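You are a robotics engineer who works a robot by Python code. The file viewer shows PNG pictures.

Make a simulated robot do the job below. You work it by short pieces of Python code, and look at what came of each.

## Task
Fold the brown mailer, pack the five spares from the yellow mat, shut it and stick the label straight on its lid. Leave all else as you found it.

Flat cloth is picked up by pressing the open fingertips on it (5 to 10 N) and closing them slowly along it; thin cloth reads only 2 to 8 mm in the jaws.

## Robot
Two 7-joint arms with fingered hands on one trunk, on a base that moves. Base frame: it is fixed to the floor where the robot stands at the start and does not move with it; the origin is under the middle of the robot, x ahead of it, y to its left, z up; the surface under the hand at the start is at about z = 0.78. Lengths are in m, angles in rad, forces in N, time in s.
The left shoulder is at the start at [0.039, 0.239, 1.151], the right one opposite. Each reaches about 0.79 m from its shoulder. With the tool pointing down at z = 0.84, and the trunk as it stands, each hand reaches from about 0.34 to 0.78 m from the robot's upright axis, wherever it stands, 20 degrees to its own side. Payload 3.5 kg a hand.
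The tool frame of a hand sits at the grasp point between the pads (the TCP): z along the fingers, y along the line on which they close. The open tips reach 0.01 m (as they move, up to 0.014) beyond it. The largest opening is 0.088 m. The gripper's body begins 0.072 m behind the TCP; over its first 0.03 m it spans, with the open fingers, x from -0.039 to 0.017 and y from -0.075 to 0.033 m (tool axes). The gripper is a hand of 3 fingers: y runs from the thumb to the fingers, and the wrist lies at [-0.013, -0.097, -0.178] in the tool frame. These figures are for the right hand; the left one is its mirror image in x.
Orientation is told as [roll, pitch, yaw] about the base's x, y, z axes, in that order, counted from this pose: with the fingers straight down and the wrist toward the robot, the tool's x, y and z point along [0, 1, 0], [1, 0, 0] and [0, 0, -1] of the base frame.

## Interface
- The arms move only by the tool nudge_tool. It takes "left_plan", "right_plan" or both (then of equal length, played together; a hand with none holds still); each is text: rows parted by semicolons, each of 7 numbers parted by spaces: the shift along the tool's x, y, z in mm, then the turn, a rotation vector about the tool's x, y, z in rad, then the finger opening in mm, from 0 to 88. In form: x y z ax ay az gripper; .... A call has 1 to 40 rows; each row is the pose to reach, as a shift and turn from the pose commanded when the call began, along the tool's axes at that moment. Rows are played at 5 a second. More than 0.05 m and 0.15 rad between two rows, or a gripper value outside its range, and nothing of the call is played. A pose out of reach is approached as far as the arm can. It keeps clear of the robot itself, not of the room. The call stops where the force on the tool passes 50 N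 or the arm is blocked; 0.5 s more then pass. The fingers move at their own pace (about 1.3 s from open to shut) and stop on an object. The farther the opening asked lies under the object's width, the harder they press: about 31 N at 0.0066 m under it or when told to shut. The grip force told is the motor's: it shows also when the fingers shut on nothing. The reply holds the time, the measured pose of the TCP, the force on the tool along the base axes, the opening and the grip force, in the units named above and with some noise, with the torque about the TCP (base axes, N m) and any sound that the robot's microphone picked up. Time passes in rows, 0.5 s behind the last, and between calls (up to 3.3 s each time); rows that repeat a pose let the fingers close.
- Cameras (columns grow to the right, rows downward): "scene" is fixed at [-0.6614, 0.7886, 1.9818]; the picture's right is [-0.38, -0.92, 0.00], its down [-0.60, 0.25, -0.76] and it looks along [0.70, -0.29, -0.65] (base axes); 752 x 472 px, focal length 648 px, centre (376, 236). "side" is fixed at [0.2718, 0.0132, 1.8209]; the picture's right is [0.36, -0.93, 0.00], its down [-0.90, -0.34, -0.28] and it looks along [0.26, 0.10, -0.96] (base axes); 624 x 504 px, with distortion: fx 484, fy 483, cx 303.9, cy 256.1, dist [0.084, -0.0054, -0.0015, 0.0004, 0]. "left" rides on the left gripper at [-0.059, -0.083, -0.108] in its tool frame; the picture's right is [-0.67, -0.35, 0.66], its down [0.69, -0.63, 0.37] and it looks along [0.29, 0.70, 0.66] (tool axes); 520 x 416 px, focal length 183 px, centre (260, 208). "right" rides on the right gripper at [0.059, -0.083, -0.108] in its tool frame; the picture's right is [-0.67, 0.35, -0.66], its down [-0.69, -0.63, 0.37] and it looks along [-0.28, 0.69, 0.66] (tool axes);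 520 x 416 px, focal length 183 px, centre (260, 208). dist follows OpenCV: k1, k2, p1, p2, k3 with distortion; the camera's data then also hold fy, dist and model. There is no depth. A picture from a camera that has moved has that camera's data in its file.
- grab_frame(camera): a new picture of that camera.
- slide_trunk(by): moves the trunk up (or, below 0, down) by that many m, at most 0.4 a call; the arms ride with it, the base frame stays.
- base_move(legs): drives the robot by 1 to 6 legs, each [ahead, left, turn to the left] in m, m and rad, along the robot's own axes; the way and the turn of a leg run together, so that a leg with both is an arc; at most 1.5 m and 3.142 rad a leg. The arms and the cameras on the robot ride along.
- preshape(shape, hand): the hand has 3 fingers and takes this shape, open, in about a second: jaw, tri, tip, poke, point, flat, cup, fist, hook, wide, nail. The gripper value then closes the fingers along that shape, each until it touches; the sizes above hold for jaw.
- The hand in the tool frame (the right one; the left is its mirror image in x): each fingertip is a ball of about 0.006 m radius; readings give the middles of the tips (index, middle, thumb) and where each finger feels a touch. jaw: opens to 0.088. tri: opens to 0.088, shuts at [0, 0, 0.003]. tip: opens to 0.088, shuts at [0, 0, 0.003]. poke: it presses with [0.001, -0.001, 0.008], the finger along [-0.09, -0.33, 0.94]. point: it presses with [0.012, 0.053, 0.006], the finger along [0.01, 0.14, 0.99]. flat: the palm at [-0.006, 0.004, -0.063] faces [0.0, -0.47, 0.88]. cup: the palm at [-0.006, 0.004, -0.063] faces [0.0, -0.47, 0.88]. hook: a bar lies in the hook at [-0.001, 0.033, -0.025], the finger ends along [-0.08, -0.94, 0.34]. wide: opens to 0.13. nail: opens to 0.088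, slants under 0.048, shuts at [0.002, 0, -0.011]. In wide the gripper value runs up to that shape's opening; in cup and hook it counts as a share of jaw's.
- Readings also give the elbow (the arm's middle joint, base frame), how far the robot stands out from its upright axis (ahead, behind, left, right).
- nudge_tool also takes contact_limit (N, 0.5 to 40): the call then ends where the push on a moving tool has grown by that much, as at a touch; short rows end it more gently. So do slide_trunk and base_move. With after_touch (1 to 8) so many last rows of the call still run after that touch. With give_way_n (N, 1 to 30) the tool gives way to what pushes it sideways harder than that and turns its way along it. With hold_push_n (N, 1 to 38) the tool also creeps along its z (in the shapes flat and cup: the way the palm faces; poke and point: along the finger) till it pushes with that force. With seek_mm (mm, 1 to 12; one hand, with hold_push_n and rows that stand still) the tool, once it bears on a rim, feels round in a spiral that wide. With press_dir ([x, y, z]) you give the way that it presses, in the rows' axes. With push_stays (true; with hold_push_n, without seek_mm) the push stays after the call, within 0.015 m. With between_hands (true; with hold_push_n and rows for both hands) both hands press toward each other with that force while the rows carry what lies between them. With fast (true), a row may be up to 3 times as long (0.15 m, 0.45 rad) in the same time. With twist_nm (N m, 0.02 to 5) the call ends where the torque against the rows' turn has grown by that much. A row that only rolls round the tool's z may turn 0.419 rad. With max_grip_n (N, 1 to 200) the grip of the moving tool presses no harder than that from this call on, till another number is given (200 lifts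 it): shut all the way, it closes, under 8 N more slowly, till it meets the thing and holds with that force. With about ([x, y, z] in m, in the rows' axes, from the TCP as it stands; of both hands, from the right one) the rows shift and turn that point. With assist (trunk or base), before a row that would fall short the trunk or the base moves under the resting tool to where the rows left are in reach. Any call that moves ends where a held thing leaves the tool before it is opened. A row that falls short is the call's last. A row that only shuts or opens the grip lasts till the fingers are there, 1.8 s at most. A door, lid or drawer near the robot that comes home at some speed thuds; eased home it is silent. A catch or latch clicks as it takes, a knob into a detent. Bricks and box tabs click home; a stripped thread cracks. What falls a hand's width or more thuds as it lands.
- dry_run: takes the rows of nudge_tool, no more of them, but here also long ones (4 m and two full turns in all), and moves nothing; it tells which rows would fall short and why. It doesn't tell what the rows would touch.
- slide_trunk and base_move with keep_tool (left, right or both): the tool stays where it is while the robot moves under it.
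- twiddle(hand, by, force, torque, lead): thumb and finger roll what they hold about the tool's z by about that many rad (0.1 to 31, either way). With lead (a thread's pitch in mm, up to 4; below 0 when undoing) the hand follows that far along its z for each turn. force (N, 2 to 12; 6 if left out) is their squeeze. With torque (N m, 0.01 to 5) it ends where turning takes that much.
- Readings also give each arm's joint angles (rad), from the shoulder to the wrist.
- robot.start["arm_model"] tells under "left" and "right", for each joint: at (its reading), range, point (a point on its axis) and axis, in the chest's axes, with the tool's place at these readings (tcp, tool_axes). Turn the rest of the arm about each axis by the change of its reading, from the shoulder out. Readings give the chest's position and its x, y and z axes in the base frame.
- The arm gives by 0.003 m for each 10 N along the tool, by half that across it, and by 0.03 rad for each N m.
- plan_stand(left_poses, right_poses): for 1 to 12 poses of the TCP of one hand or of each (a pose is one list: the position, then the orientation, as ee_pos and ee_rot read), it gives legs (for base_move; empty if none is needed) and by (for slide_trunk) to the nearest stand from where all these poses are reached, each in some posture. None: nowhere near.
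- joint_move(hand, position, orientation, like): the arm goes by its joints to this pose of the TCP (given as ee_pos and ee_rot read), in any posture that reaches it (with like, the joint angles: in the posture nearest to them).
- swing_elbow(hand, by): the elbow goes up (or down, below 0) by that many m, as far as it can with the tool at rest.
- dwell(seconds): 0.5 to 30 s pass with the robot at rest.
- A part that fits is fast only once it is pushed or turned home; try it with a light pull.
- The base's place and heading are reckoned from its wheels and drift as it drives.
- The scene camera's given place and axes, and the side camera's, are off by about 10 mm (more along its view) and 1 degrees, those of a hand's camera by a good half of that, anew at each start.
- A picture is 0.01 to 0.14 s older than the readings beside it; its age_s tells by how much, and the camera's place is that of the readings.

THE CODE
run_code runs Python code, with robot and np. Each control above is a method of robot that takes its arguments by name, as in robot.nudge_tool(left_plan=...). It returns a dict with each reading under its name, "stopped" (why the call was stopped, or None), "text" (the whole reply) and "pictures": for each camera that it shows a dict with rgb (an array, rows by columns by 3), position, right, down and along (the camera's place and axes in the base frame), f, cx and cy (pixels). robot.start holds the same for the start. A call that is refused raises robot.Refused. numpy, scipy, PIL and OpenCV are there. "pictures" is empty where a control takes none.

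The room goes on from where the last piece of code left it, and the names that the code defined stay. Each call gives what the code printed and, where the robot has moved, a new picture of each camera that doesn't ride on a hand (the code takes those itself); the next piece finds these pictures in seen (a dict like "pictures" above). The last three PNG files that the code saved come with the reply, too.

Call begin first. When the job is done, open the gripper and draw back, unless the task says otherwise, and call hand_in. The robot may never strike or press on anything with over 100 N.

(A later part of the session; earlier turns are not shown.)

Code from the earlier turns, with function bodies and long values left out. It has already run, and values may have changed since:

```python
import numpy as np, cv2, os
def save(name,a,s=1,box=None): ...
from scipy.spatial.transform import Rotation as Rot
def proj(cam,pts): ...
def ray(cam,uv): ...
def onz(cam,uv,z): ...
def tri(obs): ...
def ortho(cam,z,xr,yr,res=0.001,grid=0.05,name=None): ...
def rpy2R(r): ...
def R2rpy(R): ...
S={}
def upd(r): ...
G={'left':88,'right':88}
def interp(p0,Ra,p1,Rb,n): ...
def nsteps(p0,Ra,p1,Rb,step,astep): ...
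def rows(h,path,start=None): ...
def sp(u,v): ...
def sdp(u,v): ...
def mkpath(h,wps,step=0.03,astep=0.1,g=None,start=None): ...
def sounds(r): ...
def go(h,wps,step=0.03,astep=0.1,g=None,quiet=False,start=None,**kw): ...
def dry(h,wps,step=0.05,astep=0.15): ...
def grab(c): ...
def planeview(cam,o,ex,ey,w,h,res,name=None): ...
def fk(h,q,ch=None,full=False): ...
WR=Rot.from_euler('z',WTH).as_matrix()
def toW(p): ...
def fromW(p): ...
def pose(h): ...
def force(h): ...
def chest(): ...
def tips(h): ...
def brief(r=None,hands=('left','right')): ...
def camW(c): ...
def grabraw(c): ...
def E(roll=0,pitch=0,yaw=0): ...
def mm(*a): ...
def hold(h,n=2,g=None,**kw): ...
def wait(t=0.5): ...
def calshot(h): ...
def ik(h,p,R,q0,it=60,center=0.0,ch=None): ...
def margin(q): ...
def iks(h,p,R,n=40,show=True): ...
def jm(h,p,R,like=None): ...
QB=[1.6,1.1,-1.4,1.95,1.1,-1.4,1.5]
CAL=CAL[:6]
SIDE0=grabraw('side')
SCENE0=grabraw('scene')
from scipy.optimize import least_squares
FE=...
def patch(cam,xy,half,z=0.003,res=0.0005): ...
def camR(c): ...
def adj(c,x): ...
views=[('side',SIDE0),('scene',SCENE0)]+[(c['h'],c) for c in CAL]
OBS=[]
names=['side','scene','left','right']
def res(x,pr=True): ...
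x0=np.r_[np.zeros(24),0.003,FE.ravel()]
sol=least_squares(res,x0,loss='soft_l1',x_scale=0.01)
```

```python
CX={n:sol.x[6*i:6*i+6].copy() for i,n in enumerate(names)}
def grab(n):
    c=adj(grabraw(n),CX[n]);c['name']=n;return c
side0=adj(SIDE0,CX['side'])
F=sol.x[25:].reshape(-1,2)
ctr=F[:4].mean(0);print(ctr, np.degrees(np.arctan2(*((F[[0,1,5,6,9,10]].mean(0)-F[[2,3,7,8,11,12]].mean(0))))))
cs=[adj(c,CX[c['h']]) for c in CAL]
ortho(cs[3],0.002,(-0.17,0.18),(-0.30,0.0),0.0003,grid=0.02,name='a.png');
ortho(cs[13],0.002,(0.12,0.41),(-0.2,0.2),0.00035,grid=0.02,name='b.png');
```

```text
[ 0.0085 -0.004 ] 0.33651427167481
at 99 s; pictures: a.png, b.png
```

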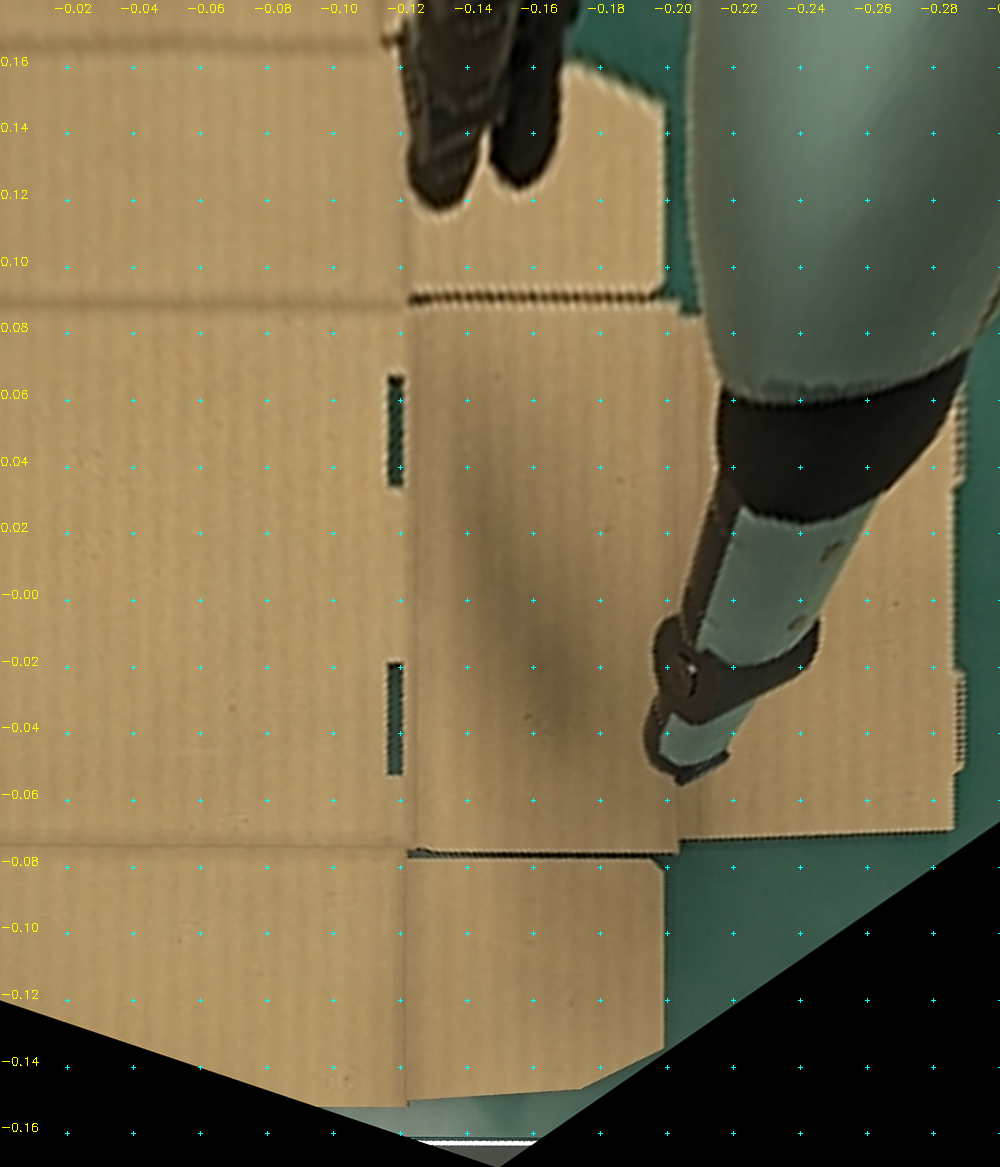

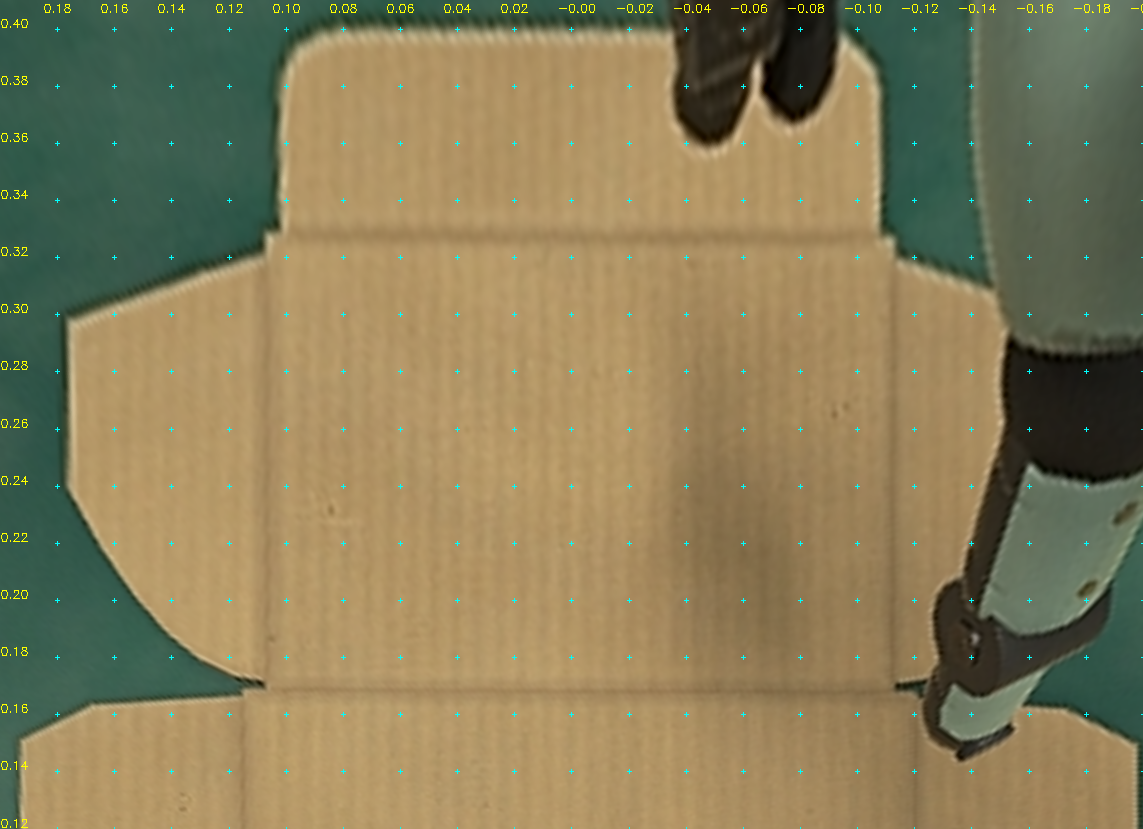

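```python
def shape(h,s):
    r=upd(robot.preshape(shape=s,hand=h));sounds(r);G[h]=130 if s=='wide' else 88;return r
go('left',[(mm(0,80,170),E(0,0,0))])
go('right',[(mm(-20,-200,200),E(0,-10,50)),(mm(40,-70,150),E(0,-25,75))])
def sideview(name=None):
    c=grab('right');p,R=pose('left')
    o=p+R@mm(0,-170,-230)
    im=planeview(c,o,R[:,1],R[:,2],0.29,0.27,0.0007)
    for y in range(-150,120,50):
        for z in range(-200,40,50): cv2.drawMarker(im,(int((y+170)/0.7),int((z+230)/0.7)),(255,0,0),cv2.MARKER_CROSS,7,1)
    return im
ims=[]
for s,g in [('jaw',88),('jaw',0),('nail',45),('nail',0),('poke',88),('point',88),('flat',88),('hook',88),('wide',130)]:
    if S['left_shape']!=s: shape('left',s)
    hold('left',9,g);print(s,g,S['left_fingertips'],S['left_gripper_width']);im=sideview();cv2.putText(im,s+str(g),(5,20),0,0.7,(255,255,0),2);ims.append(im)
save('a.png',np.vstack([np.hstack(ims[i:i+3]) for i in(0,3,6)]))
```

```text
left p [ -2.4  79.5 168.2] rpy [-0.1  0.1 -0.1] F [-0.1 -0.1 -1.6] w 0.0877 gf 0.0
right p [ 44.  -71.4 149.6] rpy [ -0.1 -25.1  75. ] F [ 0.4  0.4 -0.4] w 0.0816 gf 0.1
jaw 88 [[-0.0053, 0.0488, 0.0023], [0.0088, 0.0501, 0.003], [0.0004, -0.0502, 0.0013]] 0.0877
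jaw 0 [[-0.0054, -0.0024, 0.0019], [0.0098, -0.0004, 0.0014], [0.0019, 0.001, -0.0003]] 0.0
nail 45 [[0.0004, 0.0276, -0.0108], [0.0063, -0.0025, -0.0399], [-0.0002, -0.029, -0.0104]] 0.0446
nail 0 [[-0.004, 0.0018, -0.0111], [0.007, -0.0026, -0.0492], [-0.0023, -0.0055, -0.0123]] 0.0001
poke 88 [[-0.0021, -0.0005, 0.002], [0.0079, -0.0025, -0.0399], [-0.005, -0.003, -0.0336]] 0.0001
point 88 [[-0.0108, 0.0515, -0.0004], [0.0076, -0.0066, -0.0479], [-0.0155, 0.0259, -0.022]] 0.0805
flat 88 [[-0.009, 0.0813, -0.0211], [0.0085, 0.0893, -0.016], [-0.0343, 0.0465, -0.0391]] 0.0805
hook 88 [[-0.0066, 0.0284, -0.0139], [0.0093, 0.031, -0.0084], [-0.0408, 0.0418, -0.0348]] 0.0399
wide 130 [[-0.0053, 0.0702, -0.012], [0.0088, 0.0696, -0.0108], [-0.0009, -0.0707, -0.0138]] 0.1299
at 139 s; pictures: scene, side, a.png
```

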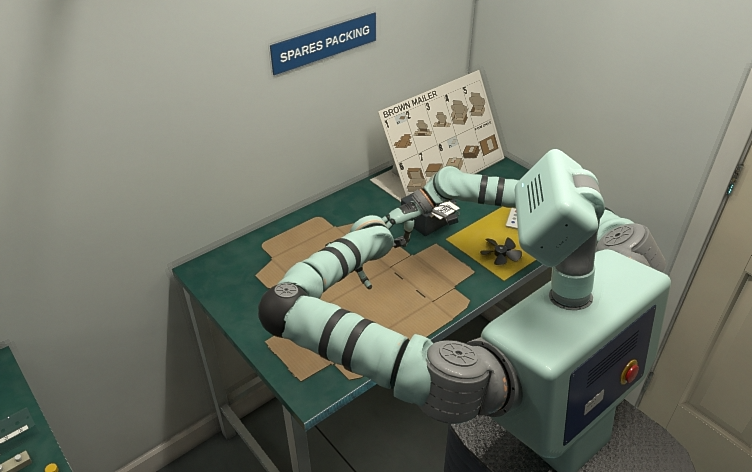

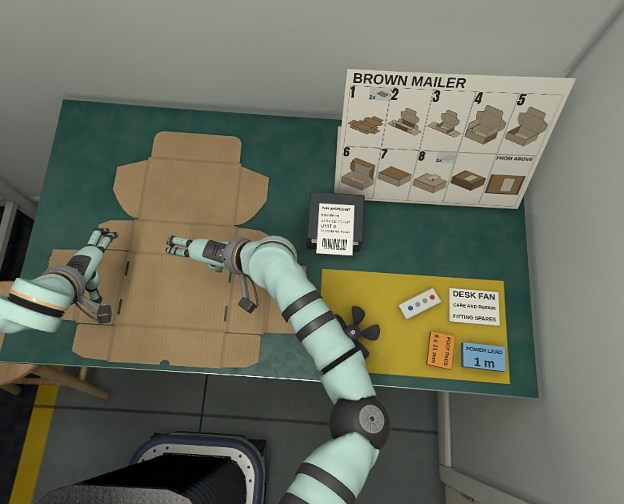

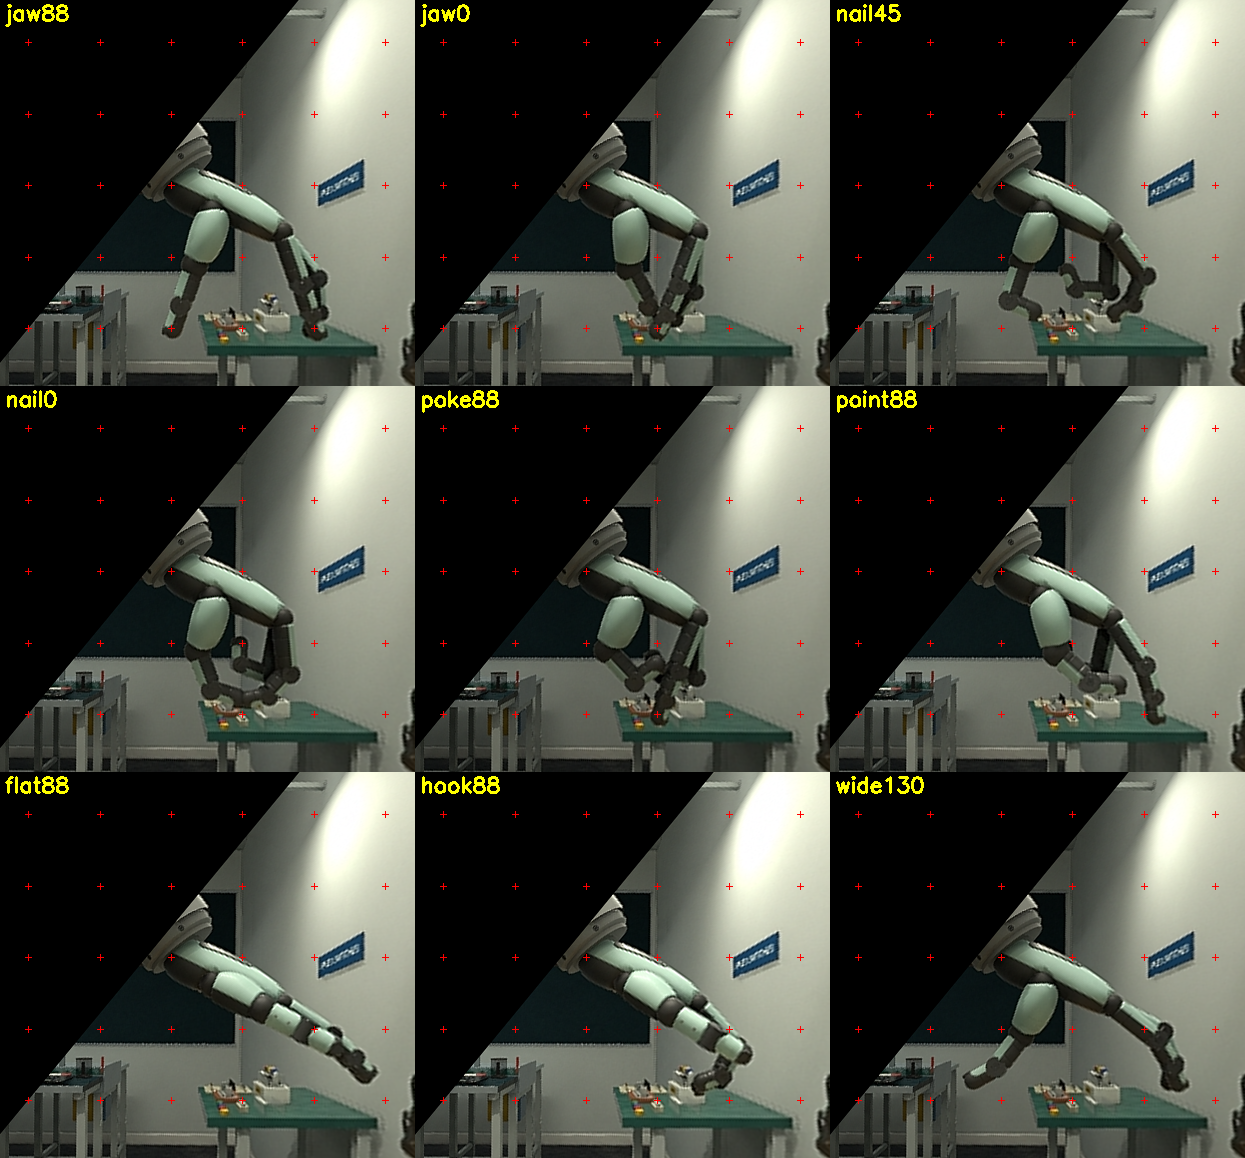

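```python
go('right',[(mm(-20,-200,200),E(0,-10,50)),(mm(-60,-260,200),E(0,0,20))])
shape('left','poke')
def touch(h,d,lim=2.0,step=0.002):
    p,R=pose(h)
    return go(h,[(p+np.array(d),R)],step=max(step,np.linalg.norm(d)/39),contact_limit=lim,quiet=True)
for xy in [(-120,235),(0,60)]:
    go('left',[(mm(*xy,60),E()),(mm(*xy,22),E())],quiet=True);wait(0.5)
    r=touch('left',mm(0,0,-22),2.0,0.001);wait(0.6);brief(r,['left']);print(tips('left')[0]*1000);
    print([l for l in S['text'].split('\n') if 'touch' in l or 'feel' in l])
    go('left',[(pose('left')[0]+mm(0,0,50),E())],quiet=True)
print(r['text'])
```

```text
right p [ -60.9 -258.3  200.1] rpy [-0.1  0.1 20.2] F [ 0.7 -0.   0.1] w 0.0816 gf 0.1
   >> stopped in row 18 (left hand): the force on the tool changed by as much as was asked; the commanded pose now lies on the row's line, as far along as the tool got
left p [-118.   236.4    9.4] rpy [-0.1  0.1 -0.1] F [ 0.2 -0.5 -0.4] w 0.0 gf 0.1
STOPPED stopped in row 18 (left hand): the force on the tool changed by as much as was asked; the commanded pose now lies on the row's line, as far along as the tool got
[-116.9682  234.204     5.7012]
['left_touch: [[-0.0042, 0.0034, 0.0096], -, -]']
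   >> stopped in row 11 (left hand): the force on the tool changed by as much as was asked; the commanded pose now lies on the row's line, as far along as the tool got
left p [-1.7 59.9 12.8] rpy [ 0.1  0.  -0.2] F [0.4 0.2 0. ] w 0.0 gf 0.1
STOPPED stopped in row 11 (left hand): the force on the tool changed by as much as was asked; the commanded pose now lies on the row's line, as far along as the tool got
[-1.6688 58.6727 10.4988]
['left_touch: [[-0.0042, 0.0035, 0.0088], -, -]']
time_s: 162.2
left_ee_pos: [0.3667, 0.4116, 0.7924]
left_ee_rot: [-0.001, 0.002, 0.292]
left_wrist_force: [-0.2, 1.0, 0.5]
left_wrist_torque: [0.0, -0.05, -0.04]
left_gripper_width: 0.0
left_grasp_force: 0.1
left_shape: poke
left_fingertips: [[-0.0012, 0.0, 0.0023], [0.007, -0.002, -0.0388], [-0.0054, -0.0037, -0.0342]]
left_joint angles: [1.337, 0.614, -1.508, 1.587, 0.988, -1.346, 1.939]
left_elbow: [0.1, 0.6044, 1.0749]
right_ee_pos: [0.4018, 0.0898, 0.98]
right_ee_rot: [-0.001, 0.001, 0.647]
right_wrist_force: [0.2, -0.1, -0.6]
right_wrist_torque: [0.0, 0.03, -0.03]
right_gripper_width: 0.0816
right_grasp_force: 0.1
right_shape: jaw
right_fingertips: [[0.0047, 0.0501, 0.0019], [-0.0089, 0.0495, 0.0033], [0.0003, -0.0497, 0.0005]]
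right_joint angles: [1.344, 1.559, -1.223, 2.131, 1.525, -1.014, 0.986]
right_elbow: [0.1933, -0.2278, 1.2074]
left joints allow a turn about the tool's z of: [0.873, -1.047]
trunk travel left (down, up): [-0.227, 0.228]
robot x, y, heading: [-0.1427, 0.1988, 0.289]
stands out: [0.586, 0.263, 0.386, 0.58]
chest position: [-0.1299, 0.204, 1.1491]
chest axes: [[0.947, 0.2886, -0.141], [-0.2914, 0.9566, 0.0009], [0.1352, 0.0403, 0.99]]
stopped in row 11 (left hand): the force on the tool changed by as much as was asked; the commanded pose now lies on the row's line, as far along as the tool got
at 164 s; pictures: scene, side
```

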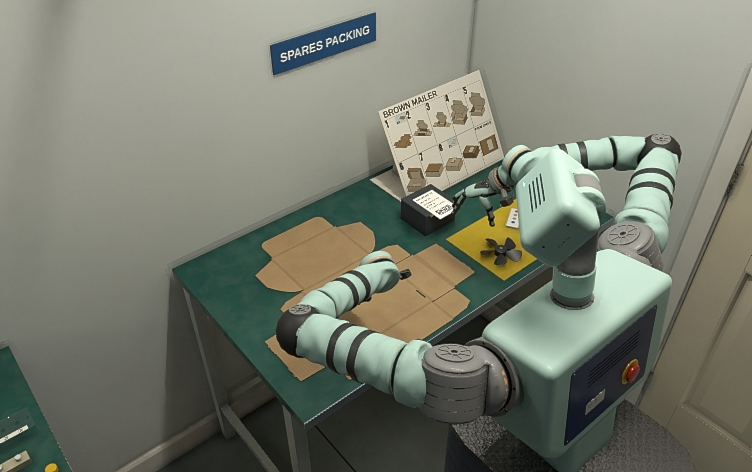

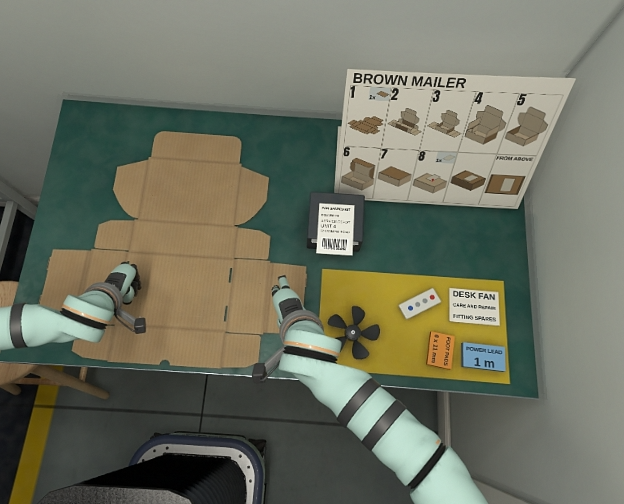

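```python
def go2(wl,wr,step=0.03,astep=0.1,quiet=False,**kw):
    # waypoint lists of equal length, played together
    st={h:pose(h) for h in G};paths={'left':[],'right':[]};cur=dict(st);gs=dict(G)
    for a,b in zip(wl,wr):
        tg={};n=1
        for h,w in(('left',a),('right',b)):
            q=np.array(w[0],float) if w[0] is not None else cur[h][0];Q=w[1] if w[1] is not None else cur[h][1]
            if len(w)>2 and w[2] is not None: gs[h]=w[2]
            tg[h]=(q,Q);n=max(n,nsteps(*cur[h],q,Q,step,astep))
        for h in tg:
            paths[h]+=[(x,y,gs[h]) for x,y in interp(*cur[h],*tg[h],n)];cur[h]=tg[h]
    while paths['left']:
        seg={h:paths[h][:40] for h in paths};paths={h:paths[h][40:] for h in paths}
        r=upd(robot.nudge_tool(left_plan=rows('left',seg['left']),right_plan=rows('right',seg['right']),**kw));sounds(r)
        for h in seg:G[h]=seg[h][-1][2]
        if r['stopped']: break
    if not quiet: brief(r)
    return r
shape('right','poke')
RL=E(0,0,-45);RR=E(0,0,45)
go2([(mm(0,80,70),RL),(mm(0,80,18),RL)],[(mm(0,-87,70),RR),(mm(0,-87,18),RR)])
wait(0.5);print(tips('left')[0],tips('right')[0])
r=upd(robot.nudge_tool(left_plan='; '.join(['0 0 3 0 0 0 88']*8),right_plan='; '.join(['0 0 3 0 0 0 88']*8),hold_push_n=4));sounds(r);brief(r)
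pl=pose('left')[0];pr=pose('right')[0]
go2([(pl+mm(-40,0,0),None)],[(pr+mm(-40,0,0),None)],step=0.004,hold_push_n=4)
go2([(pose('left')[0]+mm(0,0,40),RL)],[(pose('right')[0]+mm(0,0,40),RR)])
ortho(grab('right'),0.003,(-0.22,0.2),(-0.3,0.3),0.0006,name='a.png');
```

```text
left p [-1.3 80.8 18.7] rpy [  0.3   0.  -44.7] F [-1.5  0.8 -0.4] w 0.0 gf 0.0
right p [  2.5 -89.4  19.1] rpy [ 0.1 -0.1 44.6] F [ 0.4 -0.1 -0.4] w 0.0 gf 0.0
[-0.0022  0.0799  0.0164] [ 0.0006 -0.088   0.0158]
left p [-3.1 81.6 11.7] rpy [  0.3  -0.2 -44.6] F [-1.  -1.1  1.9] w 0.0 gf 0.1
right p [  0.5 -89.5  12.3] rpy [ 0.1 -0.1 44.6] F [1.9 1.1 3.6] w 0.0 gf 0.1
left p [-43.1  82.   13. ] rpy [  0.3  -0.1 -44.6] F [0.  0.5 2.5] w 0.0 gf 0.1
right p [-39.8 -89.9  12. ] rpy [-0.1 -0.1 44.6] F [ 1.5 -0.7  3.5] w 0.0 gf 0.1
left p [-42.7  81.6  51.5] rpy [ -0.2   0.2 -45. ] F [ 0.2  0.2 -0.7] w 0.0 gf 0.1
right p [-41.4 -89.8  51.8] rpy [ 0.1 -0.1 45.1] F [-0.8  0.  -0.1] w 0.0 gf 0.0
at 176 s; pictures: scene, side, a.png
```

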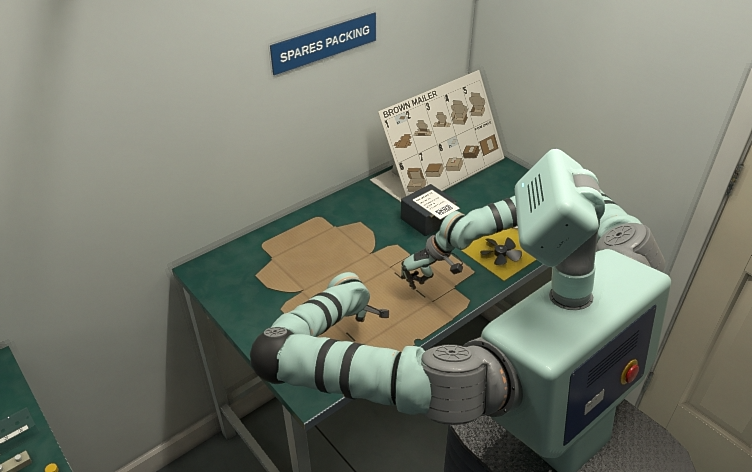

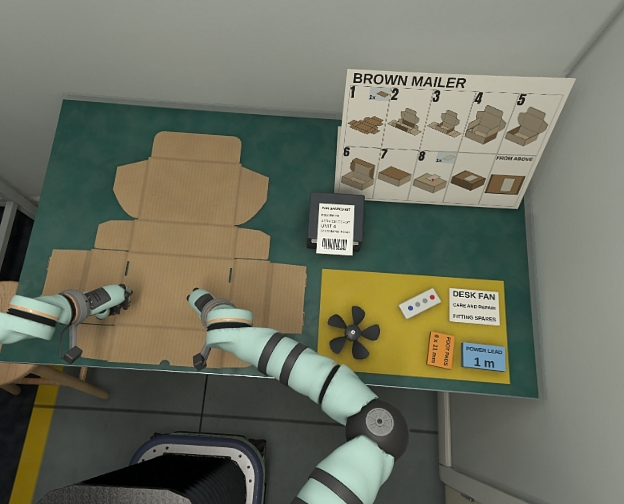

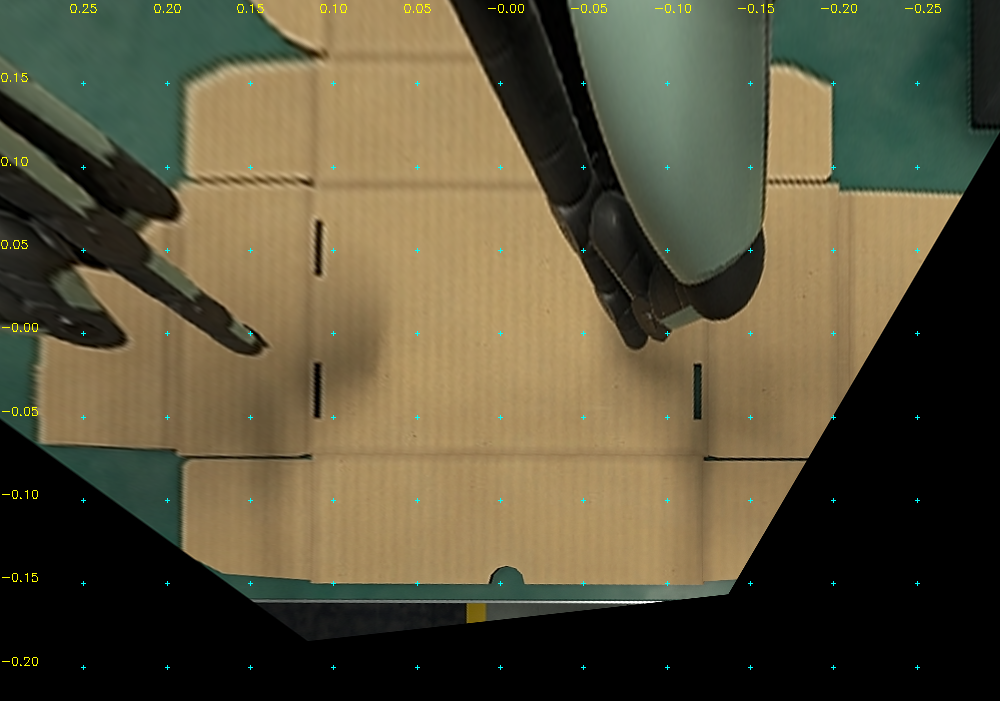

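```python
go2([(mm(-60,170,90),RL)],[(mm(-60,-177,90),RR)],quiet=True)
shape('left','flat');shape('right','flat');wait(0.5)
FT={(h,'flat'):np.array(S[h+'_fingertips']) for h in G};print(FT)
def at(h,tip,R,i=1,loc=None):
    loc=np.array(S[h+'_fingertips'][i]) if loc is None else loc
    return (np.array(tip,float)-R@loc,R)
def touches(): print([l for l in S['text'].split('\n') if '_touch' in l])
RL=E(0,10,-45);RR=E(0,10,45)
go2([at('left',mm(30,70,50),RL),at('left',mm(30,70,14),RL)],[at('right',mm(30,-77,50),RR),at('right',mm(30,-77,14),RR)])
wait(0.5);print(tips('left'),tips('right'))
for k in range(4):
    go2([(pose('left')[0]+mm(0,0,-3),RL)],[(pose('right')[0]+mm(0,0,-3),RR)],quiet=True);wait(1.0);brief();print(tips('left')[1],tips('right')[1]);touches()
    if min(force('left')[2],force('right')[2])>3.5: break
```

```text
{('left', 'flat'): array([[-0.0101,  0.0809, -0.0213],
       [ 0.009 ,  0.089 , -0.0157],
       [-0.0332,  0.0483, -0.0388]]), ('right', 'flat'): array([[ 0.0087,  0.0787, -0.0182],
       [-0.0092,  0.0896, -0.016 ],
       [ 0.0344,  0.0474, -0.0406]])}
left p [-42.4 128.1  14.7] rpy [ -0.2  10.  -45. ] F [ 0.2  1.  -0.2] w 0.0807 gf 0.0
right p [ -38.6 -132.8   13.2] rpy [ 0.1  9.9 45.1] F [-1.  -1.1  0.8] w 0.0 gf 0.0
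[[ 0.0088  0.0612  0.0217]
 [ 0.0273  0.0697  0.0148]
 [-0.028   0.0654  0.0446]] [[ 0.0139 -0.0665  0.0211]
 [ 0.0317 -0.0747  0.0138]
 [-0.0235 -0.0716  0.0447]]
left p [-43.  129.4  11.7] rpy [ -0.1   9.9 -45. ] F [-0.1  0.1 -0.1] w 0.0807 gf 0.0
right p [ -39.1 -134.6   11. ] rpy [ 0.   9.8 45.1] F [0.4 0.4 0.6] w 0.0 gf 0.1
[0.0272 0.0718 0.0118] [ 0.0313 -0.0763  0.0116]
[]
left p [-43.3 129.2   7.3] rpy [ -0.1   9.9 -45. ] F [-0.2 -0.7 -0.2] w 0.0807 gf 0.0
right p [ -39.7 -134.3    7.9] rpy [-0.  10.3 45.1] F [0.2 0.3 0.4] w 0.0 gf 0.0
[0.0269 0.0716 0.0074] [ 0.0307 -0.077   0.0073]
['right_touch: [-, [-0.009, 0.0896, -0.0117], -]']
left p [-43.7 130.    6.4] rpy [  0.4   9.4 -44.9] F [-0.7  0.3  3.5] w 0.0807 gf 0.0
right p [ -40.3 -133.4    5.1] rpy [ 0.1  9.4 44.6] F [-0.4  0.   2.4] w 0.0 gf 0.1
[0.0261 0.073  0.0077] [ 0.0311 -0.0754  0.0078]
['left_touch: [-, [0.009, 0.0903, -0.0123], -]', 'right_touch: [-, [-0.0086, 0.0904, -0.0127], -]']
left p [-41.9 129.6   1.7] rpy [ -0.3  10.8 -45. ] F [0.2 1.  0.9] w 0.0807 gf 0.0
right p [ -37.6 -134.1    4.8] rpy [-0.2  9.3 45.3] F [-2.1 -0.4  8. ] w 0.0 gf 0.1
[0.0305 0.0702 0.0074] [ 0.0335 -0.0749  0.0071]
['left_touch: [[-0.0102, 0.0822, -0.0147], [0.0087, 0.0921, -0.0177], -]', 'right_touch: [-, [-0.0093, 0.09, -0.013], -]']
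at 189 s; pictures: scene, side
```

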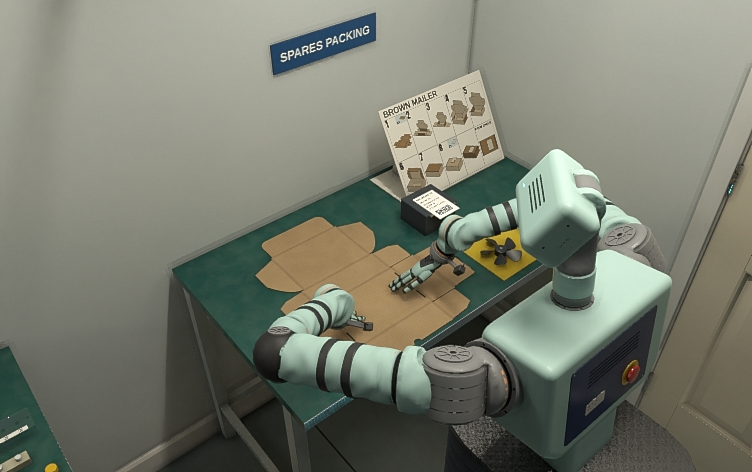

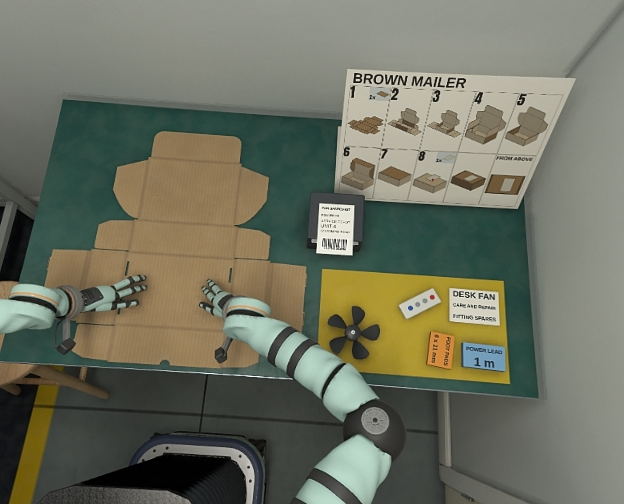

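```python
def rel2(dl,dr,**kw): return go2([(pose('left')[0]+np.array(dl),None)],[(pose('right')[0]+np.array(dr),None)],**kw)
def rel(h,d,**kw): return go(h,[(pose(h)[0]+np.array(d),None)],**kw)
rel2(mm(0,0,-1.5),mm(0,0,1),quiet=True);wait(1);brief()
rel2(mm(-12,0,0),mm(-12,0,0),step=0.003,quiet=True);wait(1);brief();touches()
ortho(grab('side'),0.003,(-0.22,0.2),(-0.3,0.3),0.0006,name='a.png');
```

```text
left p [-43.5 129.1   4.1] rpy [ -0.2   9.6 -44.9] F [0.2 0.2 6.9] w 0.0808 gf 0.0
right p [ -38.  -132.9    4.9] rpy [-0.2  9.4 45.3] F [-0.9  0.2  6.5] w 0.0 gf 0.1
left p [-53.4 127.1   3.7] rpy [ -0.1   9.5 -44.5] F [ 4.3 -0.3  8.9] w 0.0808 gf 0.0
right p [ -48.8 -133.7    5.4] rpy [-0.1  9.3 44.7] F [ 1.9 -0.7  6.4] w 0.0 gf 0.0
['left_touch: [-, [0.0091, 0.0903, -0.0142], -]', 'right_touch: [-, [-0.009, 0.09, -0.0135], -]']
at 193 s; pictures: scene, side, a.png
```

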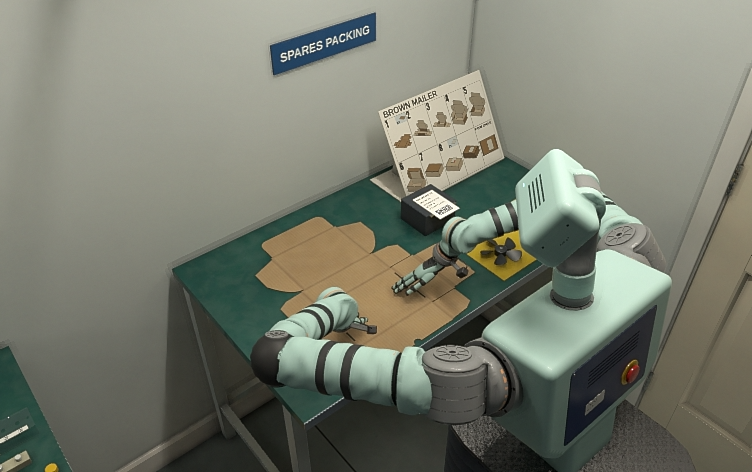

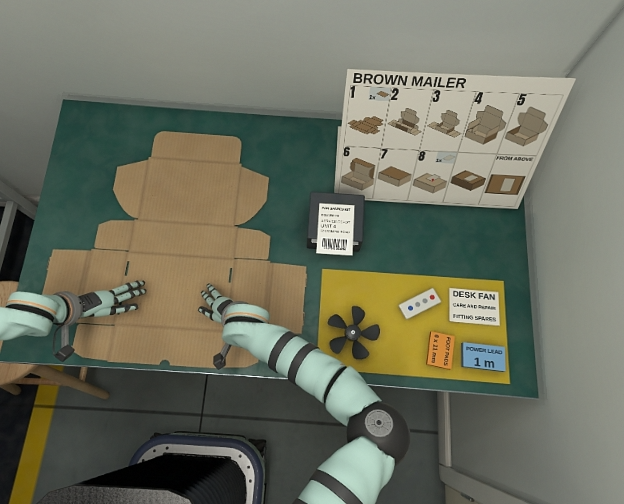

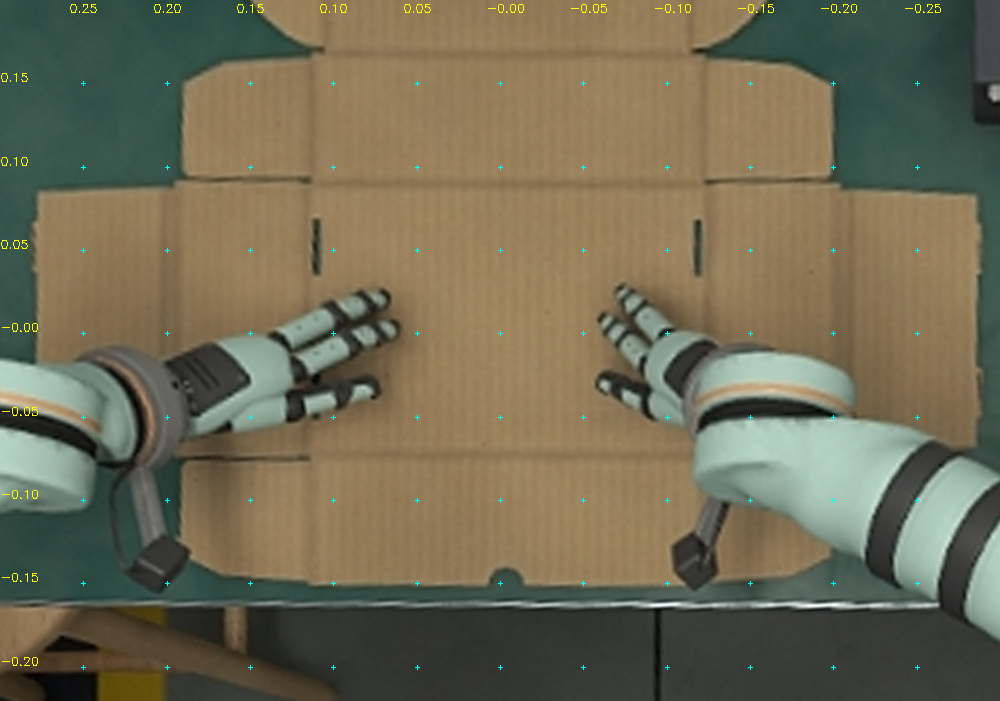

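```python
rel2(mm(0,0,70),mm(0,0,70),quiet=True)
go2([(mm(-60,230,100),E(0,0,-70))],[(mm(-60,-160,100),E(0,0,45))],quiet=True)
shape('left','nail')
def tch(h):
    return S.get(h+'_touch') if (h+'_touch') in S['text'] else None
for g in (88,70,60,50,45,30):
    hold('left',5,g);print(g,S['left_fingertips'])
for g,pit in [(45,-5),(45,-15),(60,-15),(60,-30)]:
    hold('left',6,g);R=E(0,pit,-90)
    go('left',[at('left',mm(-125,275,40),R,2),at('left',mm(-125,275,18),R,2)],quiet=True);wait(0.5)
    r=touch('left',mm(0,0,-16),1.5,0.001);wait(0.5);p,R=pose('left');t=tch('left')
    print(g,pit,'tips',np.round(tips('left')*1000,1).tolist(),t,[np.round((p+R@np.array(a))*1000,1) for a in (t or []) if a is not None and not isinstance(a,str)])
    rel('left',mm(0,0,25),quiet=True)
```

```text
88 [[-0.0003, 0.0498, 0.0018], [0.0077, -0.0035, -0.0392], [-0.0001, -0.0503, 0.0005]]
70 [[0.0002, 0.0407, 0.0036], [0.0077, -0.0032, -0.0399], [0.0, -0.0419, 0.001]]
60 [[-0.0007, 0.0364, -0.0031], [0.0072, -0.003, -0.0399], [-0.0001, -0.0372, -0.004]]
50 [[-0.0003, 0.0311, -0.0096], [0.0067, -0.004, -0.0392], [0.0005, -0.0316, -0.01]]
45 [[0.0001, 0.0287, -0.0107], [0.0064, -0.0028, -0.04], [-0.0002, -0.0294, -0.0113]]
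30 [[-0.0008, 0.0216, -0.0109], [0.0064, -0.0028, -0.04], [-0.0009, -0.0224, -0.0123]]
   >> stopped in row 13 (left hand): the force on the tool changed by as much as was asked; the commanded pose now lies on the row's line, as far along as the tool got
45 -5 tips [[-126.2, 215.4, 10.9], [-119.9, 248.4, 37.5], [-126.6, 272.1, 5.9]] [None, None, [0.002, -0.0256, -0.0029]] [array([-124.2,  267.8,   -1.5])]
   >> stopped in row 15 (left hand): the force on the tool changed by as much as was asked; the commanded pose now lies on the row's line, as far along as the tool got
45 -15 tips [[-125.3, 220.6, 20.5], [-118.7, 257.6, 41.0], [-125.5, 275.6, 5.9]] [None, None, [0.0035, -0.0328, -0.0055]] [array([-121.7,  277.7,   -0.1])]
   >> stopped in row 12 (left hand): the force on the tool changed by as much as was asked; the commanded pose now lies on the row's line, as far along as the tool got
60 -15 tips [[-123.6, 204.3, 25.2], [-117.8, 251.3, 50.3], [-124.2, 275.1, 6.2]] [None, None, [0.0027, -0.0358, 0.0039]] [array([-121.3,  271.9,   -0.7])]
   >> stopped in row 15 (left hand): the force on the tool changed by as much as was asked; the commanded pose now lies on the row's line, as far along as the tool got
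60 -30 tips [[-124.6, 211.9, 42.6], [-118.6, 263.7, 54.9], [-125.1, 274.9, 6.5]] None []
at 238 s; pictures: scene, side
```

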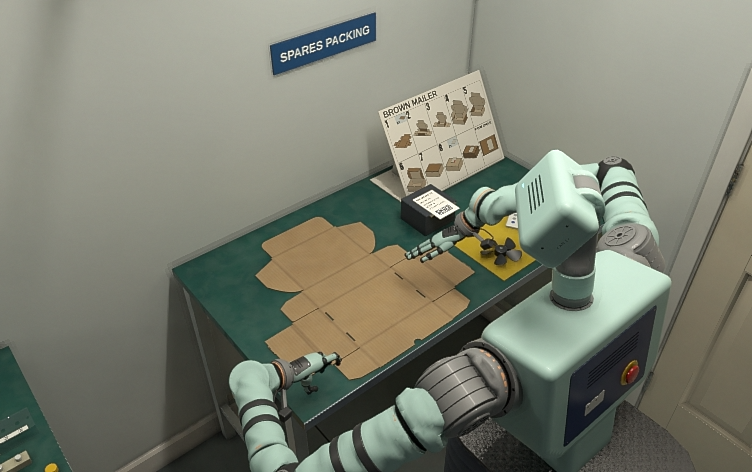

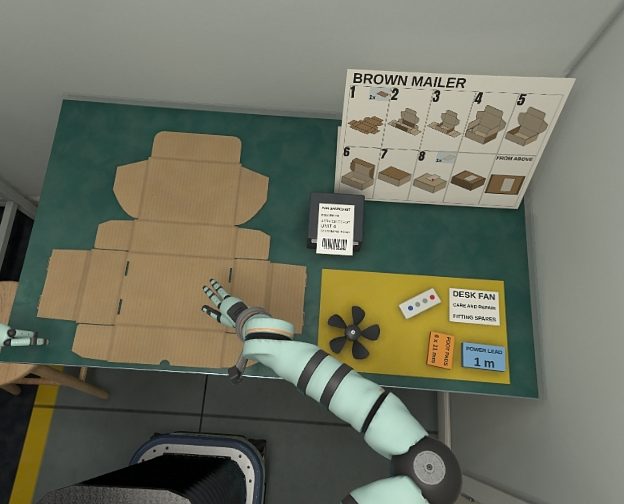

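```python
def arm(h):
    t,Q,pts,axs=fk(h,S[h+'_joint angles'],full=True);print(h,'q',S[h+'_joint angles'],'elbow',np.round(pts[3]*1000),'wrist',np.round(pts[5]*1000))
arm('left');arm('right')
RR=E(0,10,60)
go('right',[at('right',mm(0,40,50),RR),at('right',mm(0,40,12),RR)],quiet=True);wait(0.5)
r=touch('right',mm(0,0,-12),4,0.001);rel('right',mm(0,0,-1.5),quiet=True)
hold('left',6,45);R=E(0,-7,-90)
go('left',[at('left',mm(7,292,50),R,2),at('left',mm(7,292,16),R,2)],quiet=True);wait(0.5)
r=touch('left',mm(0,0,-16),1.5,0.001);rel('left',mm(0,0,-0.7),quiet=True);wait(0.6);brief();touches();print(tips('left')*1000);arm('left')
save('a.png',grab('left')['rgb'],2);save('b.png',grab('right')['rgb'],2)
```

```text
left q [0.44, 1.014, -0.468, 1.539, 2.639, -1.421, -1.159] elbow [-387.  481.  211.] wrist [-114.  410.  157.]
right q [1.201, 1.22, -1.257, 1.991, 1.391, -0.845, 0.607] elbow [-286. -467.  349.] wrist [-123. -241.  281.]
   >> stopped in row 11 (right hand): the force on the tool changed by as much as was asked; the commanded pose now lies on the row's line, as far along as the tool got
   >> stopped in row 12 (left hand): the force on the tool changed by as much as was asked; the commanded pose now lies on the row's line, as far along as the tool got
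left p [  7.8 259.1  -0.9] rpy [  0.1  -6.8 -90.1] F [1.5 0.8 1.5] w 0.0443 gf 0.1
right p [-50.7 -32.8   5.9] rpy [ 0.2  9.1 60.3] F [0.4 2.2 2.9] w 0.0 gf 0.0
['left_touch: [-, -, [0.0029, -0.0258, -0.0043]]', 'right_touch: [-, [-0.0094, 0.089, -0.0112], -]']
[[  7.9994 232.5103  11.4485]
 [ 14.7147 266.9744  37.8553]
 [  7.6204 289.7027   7.1272]]
left q [0.935, 0.757, -0.695, 0.883, 2.323, -1.585, -1.112] elbow [-262.  396.  230.] wrist [ 17. 376. 166.]
at 252 s; pictures: scene, side, a.png, b.png
```

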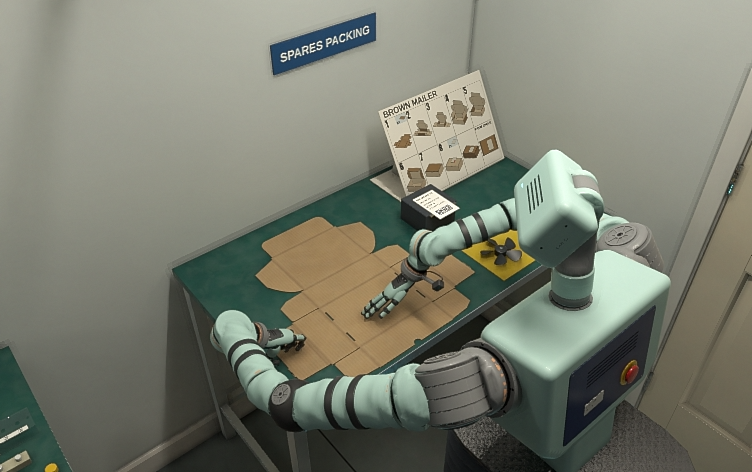

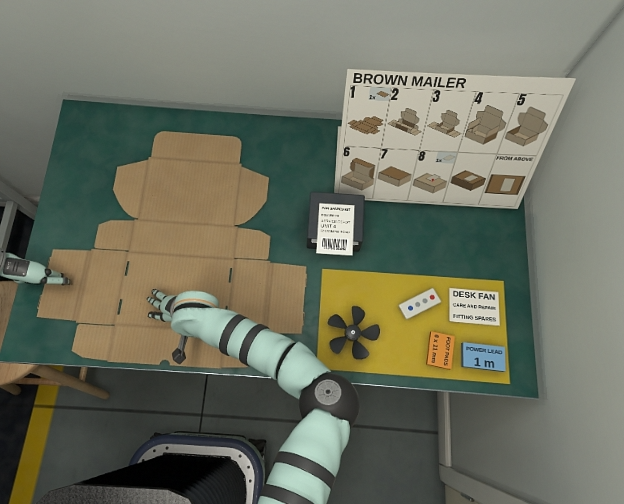

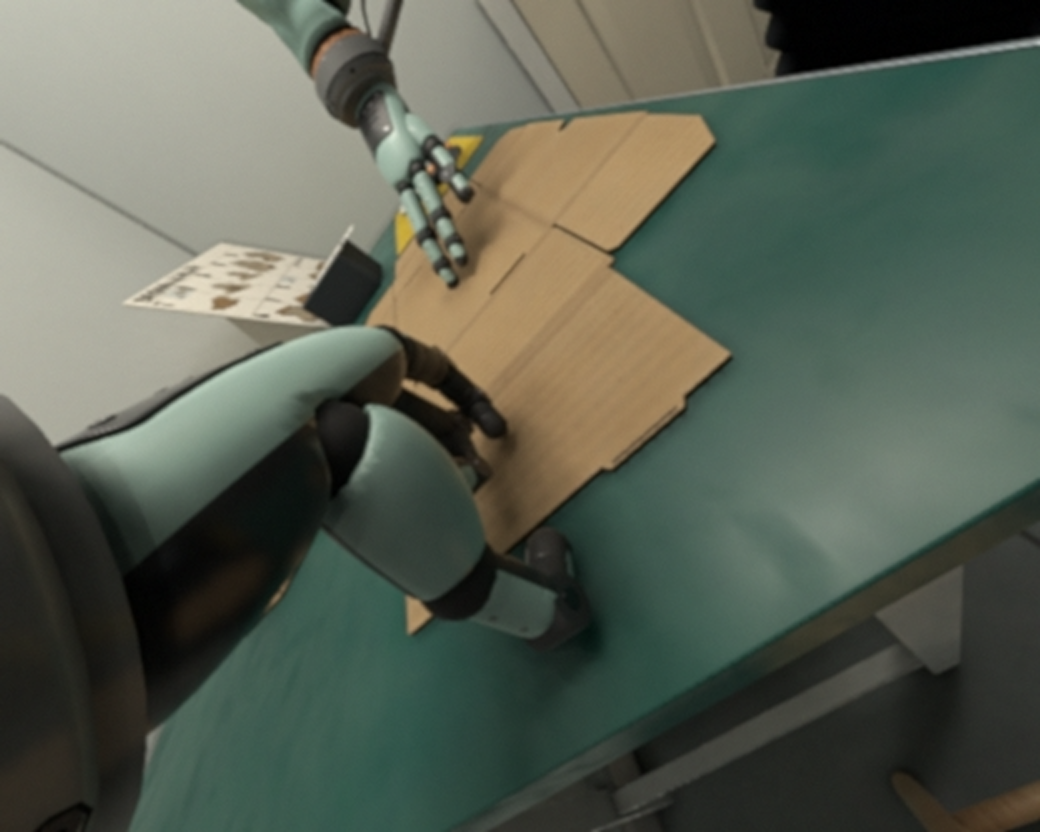

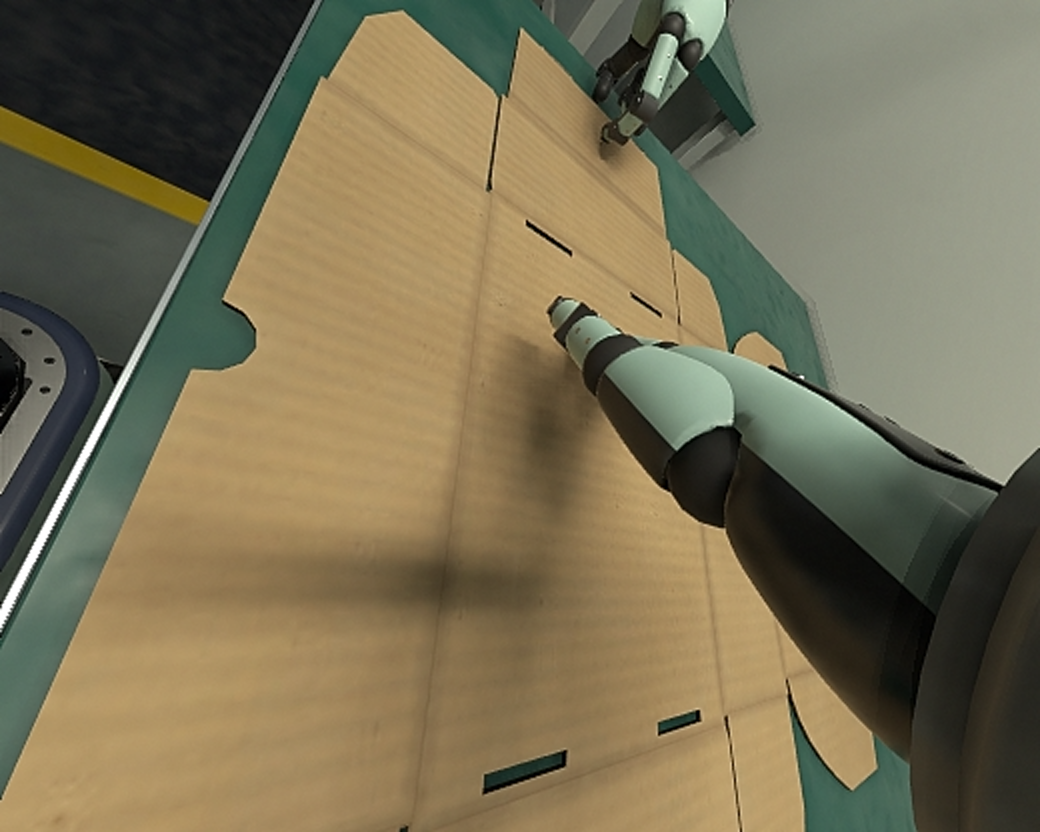

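```python
rel('right',mm(0,0,-1.5),quiet=True)
for k in range(4):
    rel('left',mm(0,-3.2,0),step=0.001,quiet=True);wait(1.0);brief();touches();print(tips('left')[2]*1000)
    if abs(force('left')[1])>5: break
save('a.png',grab('left')['rgb'],4,(180,150,400,350));save('b.png',grab('right')['rgb'],6,(220,0,400,130))
```

```text
left p [  6.  256.5  -1.2] rpy [  0.2  -7.  -90. ] F [ 0.2 -0.6  1.3] w 0.0449 gf 0.1
right p [-51.5 -33.8   4.4] rpy [ 0.   8.9 60.3] F [1.1 1.  3.1] w 0.0 gf 0.0
['left_touch: [-, -, [0.0017, -0.0256, -0.0039]]', 'right_touch: [-, [-0.0093, 0.0899, -0.0129], -]']
[  4.8162 287.3421   6.1002]
left p [  7.2 254.4  -1.9] rpy [  0.1  -7.  -90. ] F [-0.4 -0.2  0.4] w 0.0448 gf 0.0
right p [-51.5 -33.8   4.4] rpy [ 0.   8.9 60.3] F [0.2 0.6 3.6] w 0.0 gf 0.1
['right_touch: [-, [-0.0086, 0.0883, -0.0133], -]']
[  6.6706 284.2917   5.2151]
left p [  7.1 250.9  -0.9] rpy [  0.1  -7.  -90.1] F [1.8 3.5 0.7] w 0.044 gf 0.0
right p [-51.6 -34.    4.4] rpy [ 0.   8.9 60.2] F [ 0.2 -1.2  3. ] w 0.0 gf 0.0
['left_touch: [-, -, [0.0003, -0.0245, -0.0065]]', 'right_touch: [-, [-0.0092, 0.0892, -0.0132], -]']
[  7.3684 280.7963   6.6128]
left p [  6.3 248.7  -0.2] rpy [  0.1  -6.8 -90. ] F [-1.2  4.   3.4] w 0.0441 gf 0.1
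right p [-50.7 -33.4   4.8] rpy [ 0.   8.6 60.1] F [-0.8 -1.4  4.7] w 0.0 gf 0.1
['left_touch: [-, -, [0.0007, -0.0259, -0.006]]', 'right_touch: [-, [-0.0089, 0.0888, -0.0111], -]']
[  6.9787 279.4137   7.2088]
at 261 s; pictures: scene, side, a.png, b.png
```

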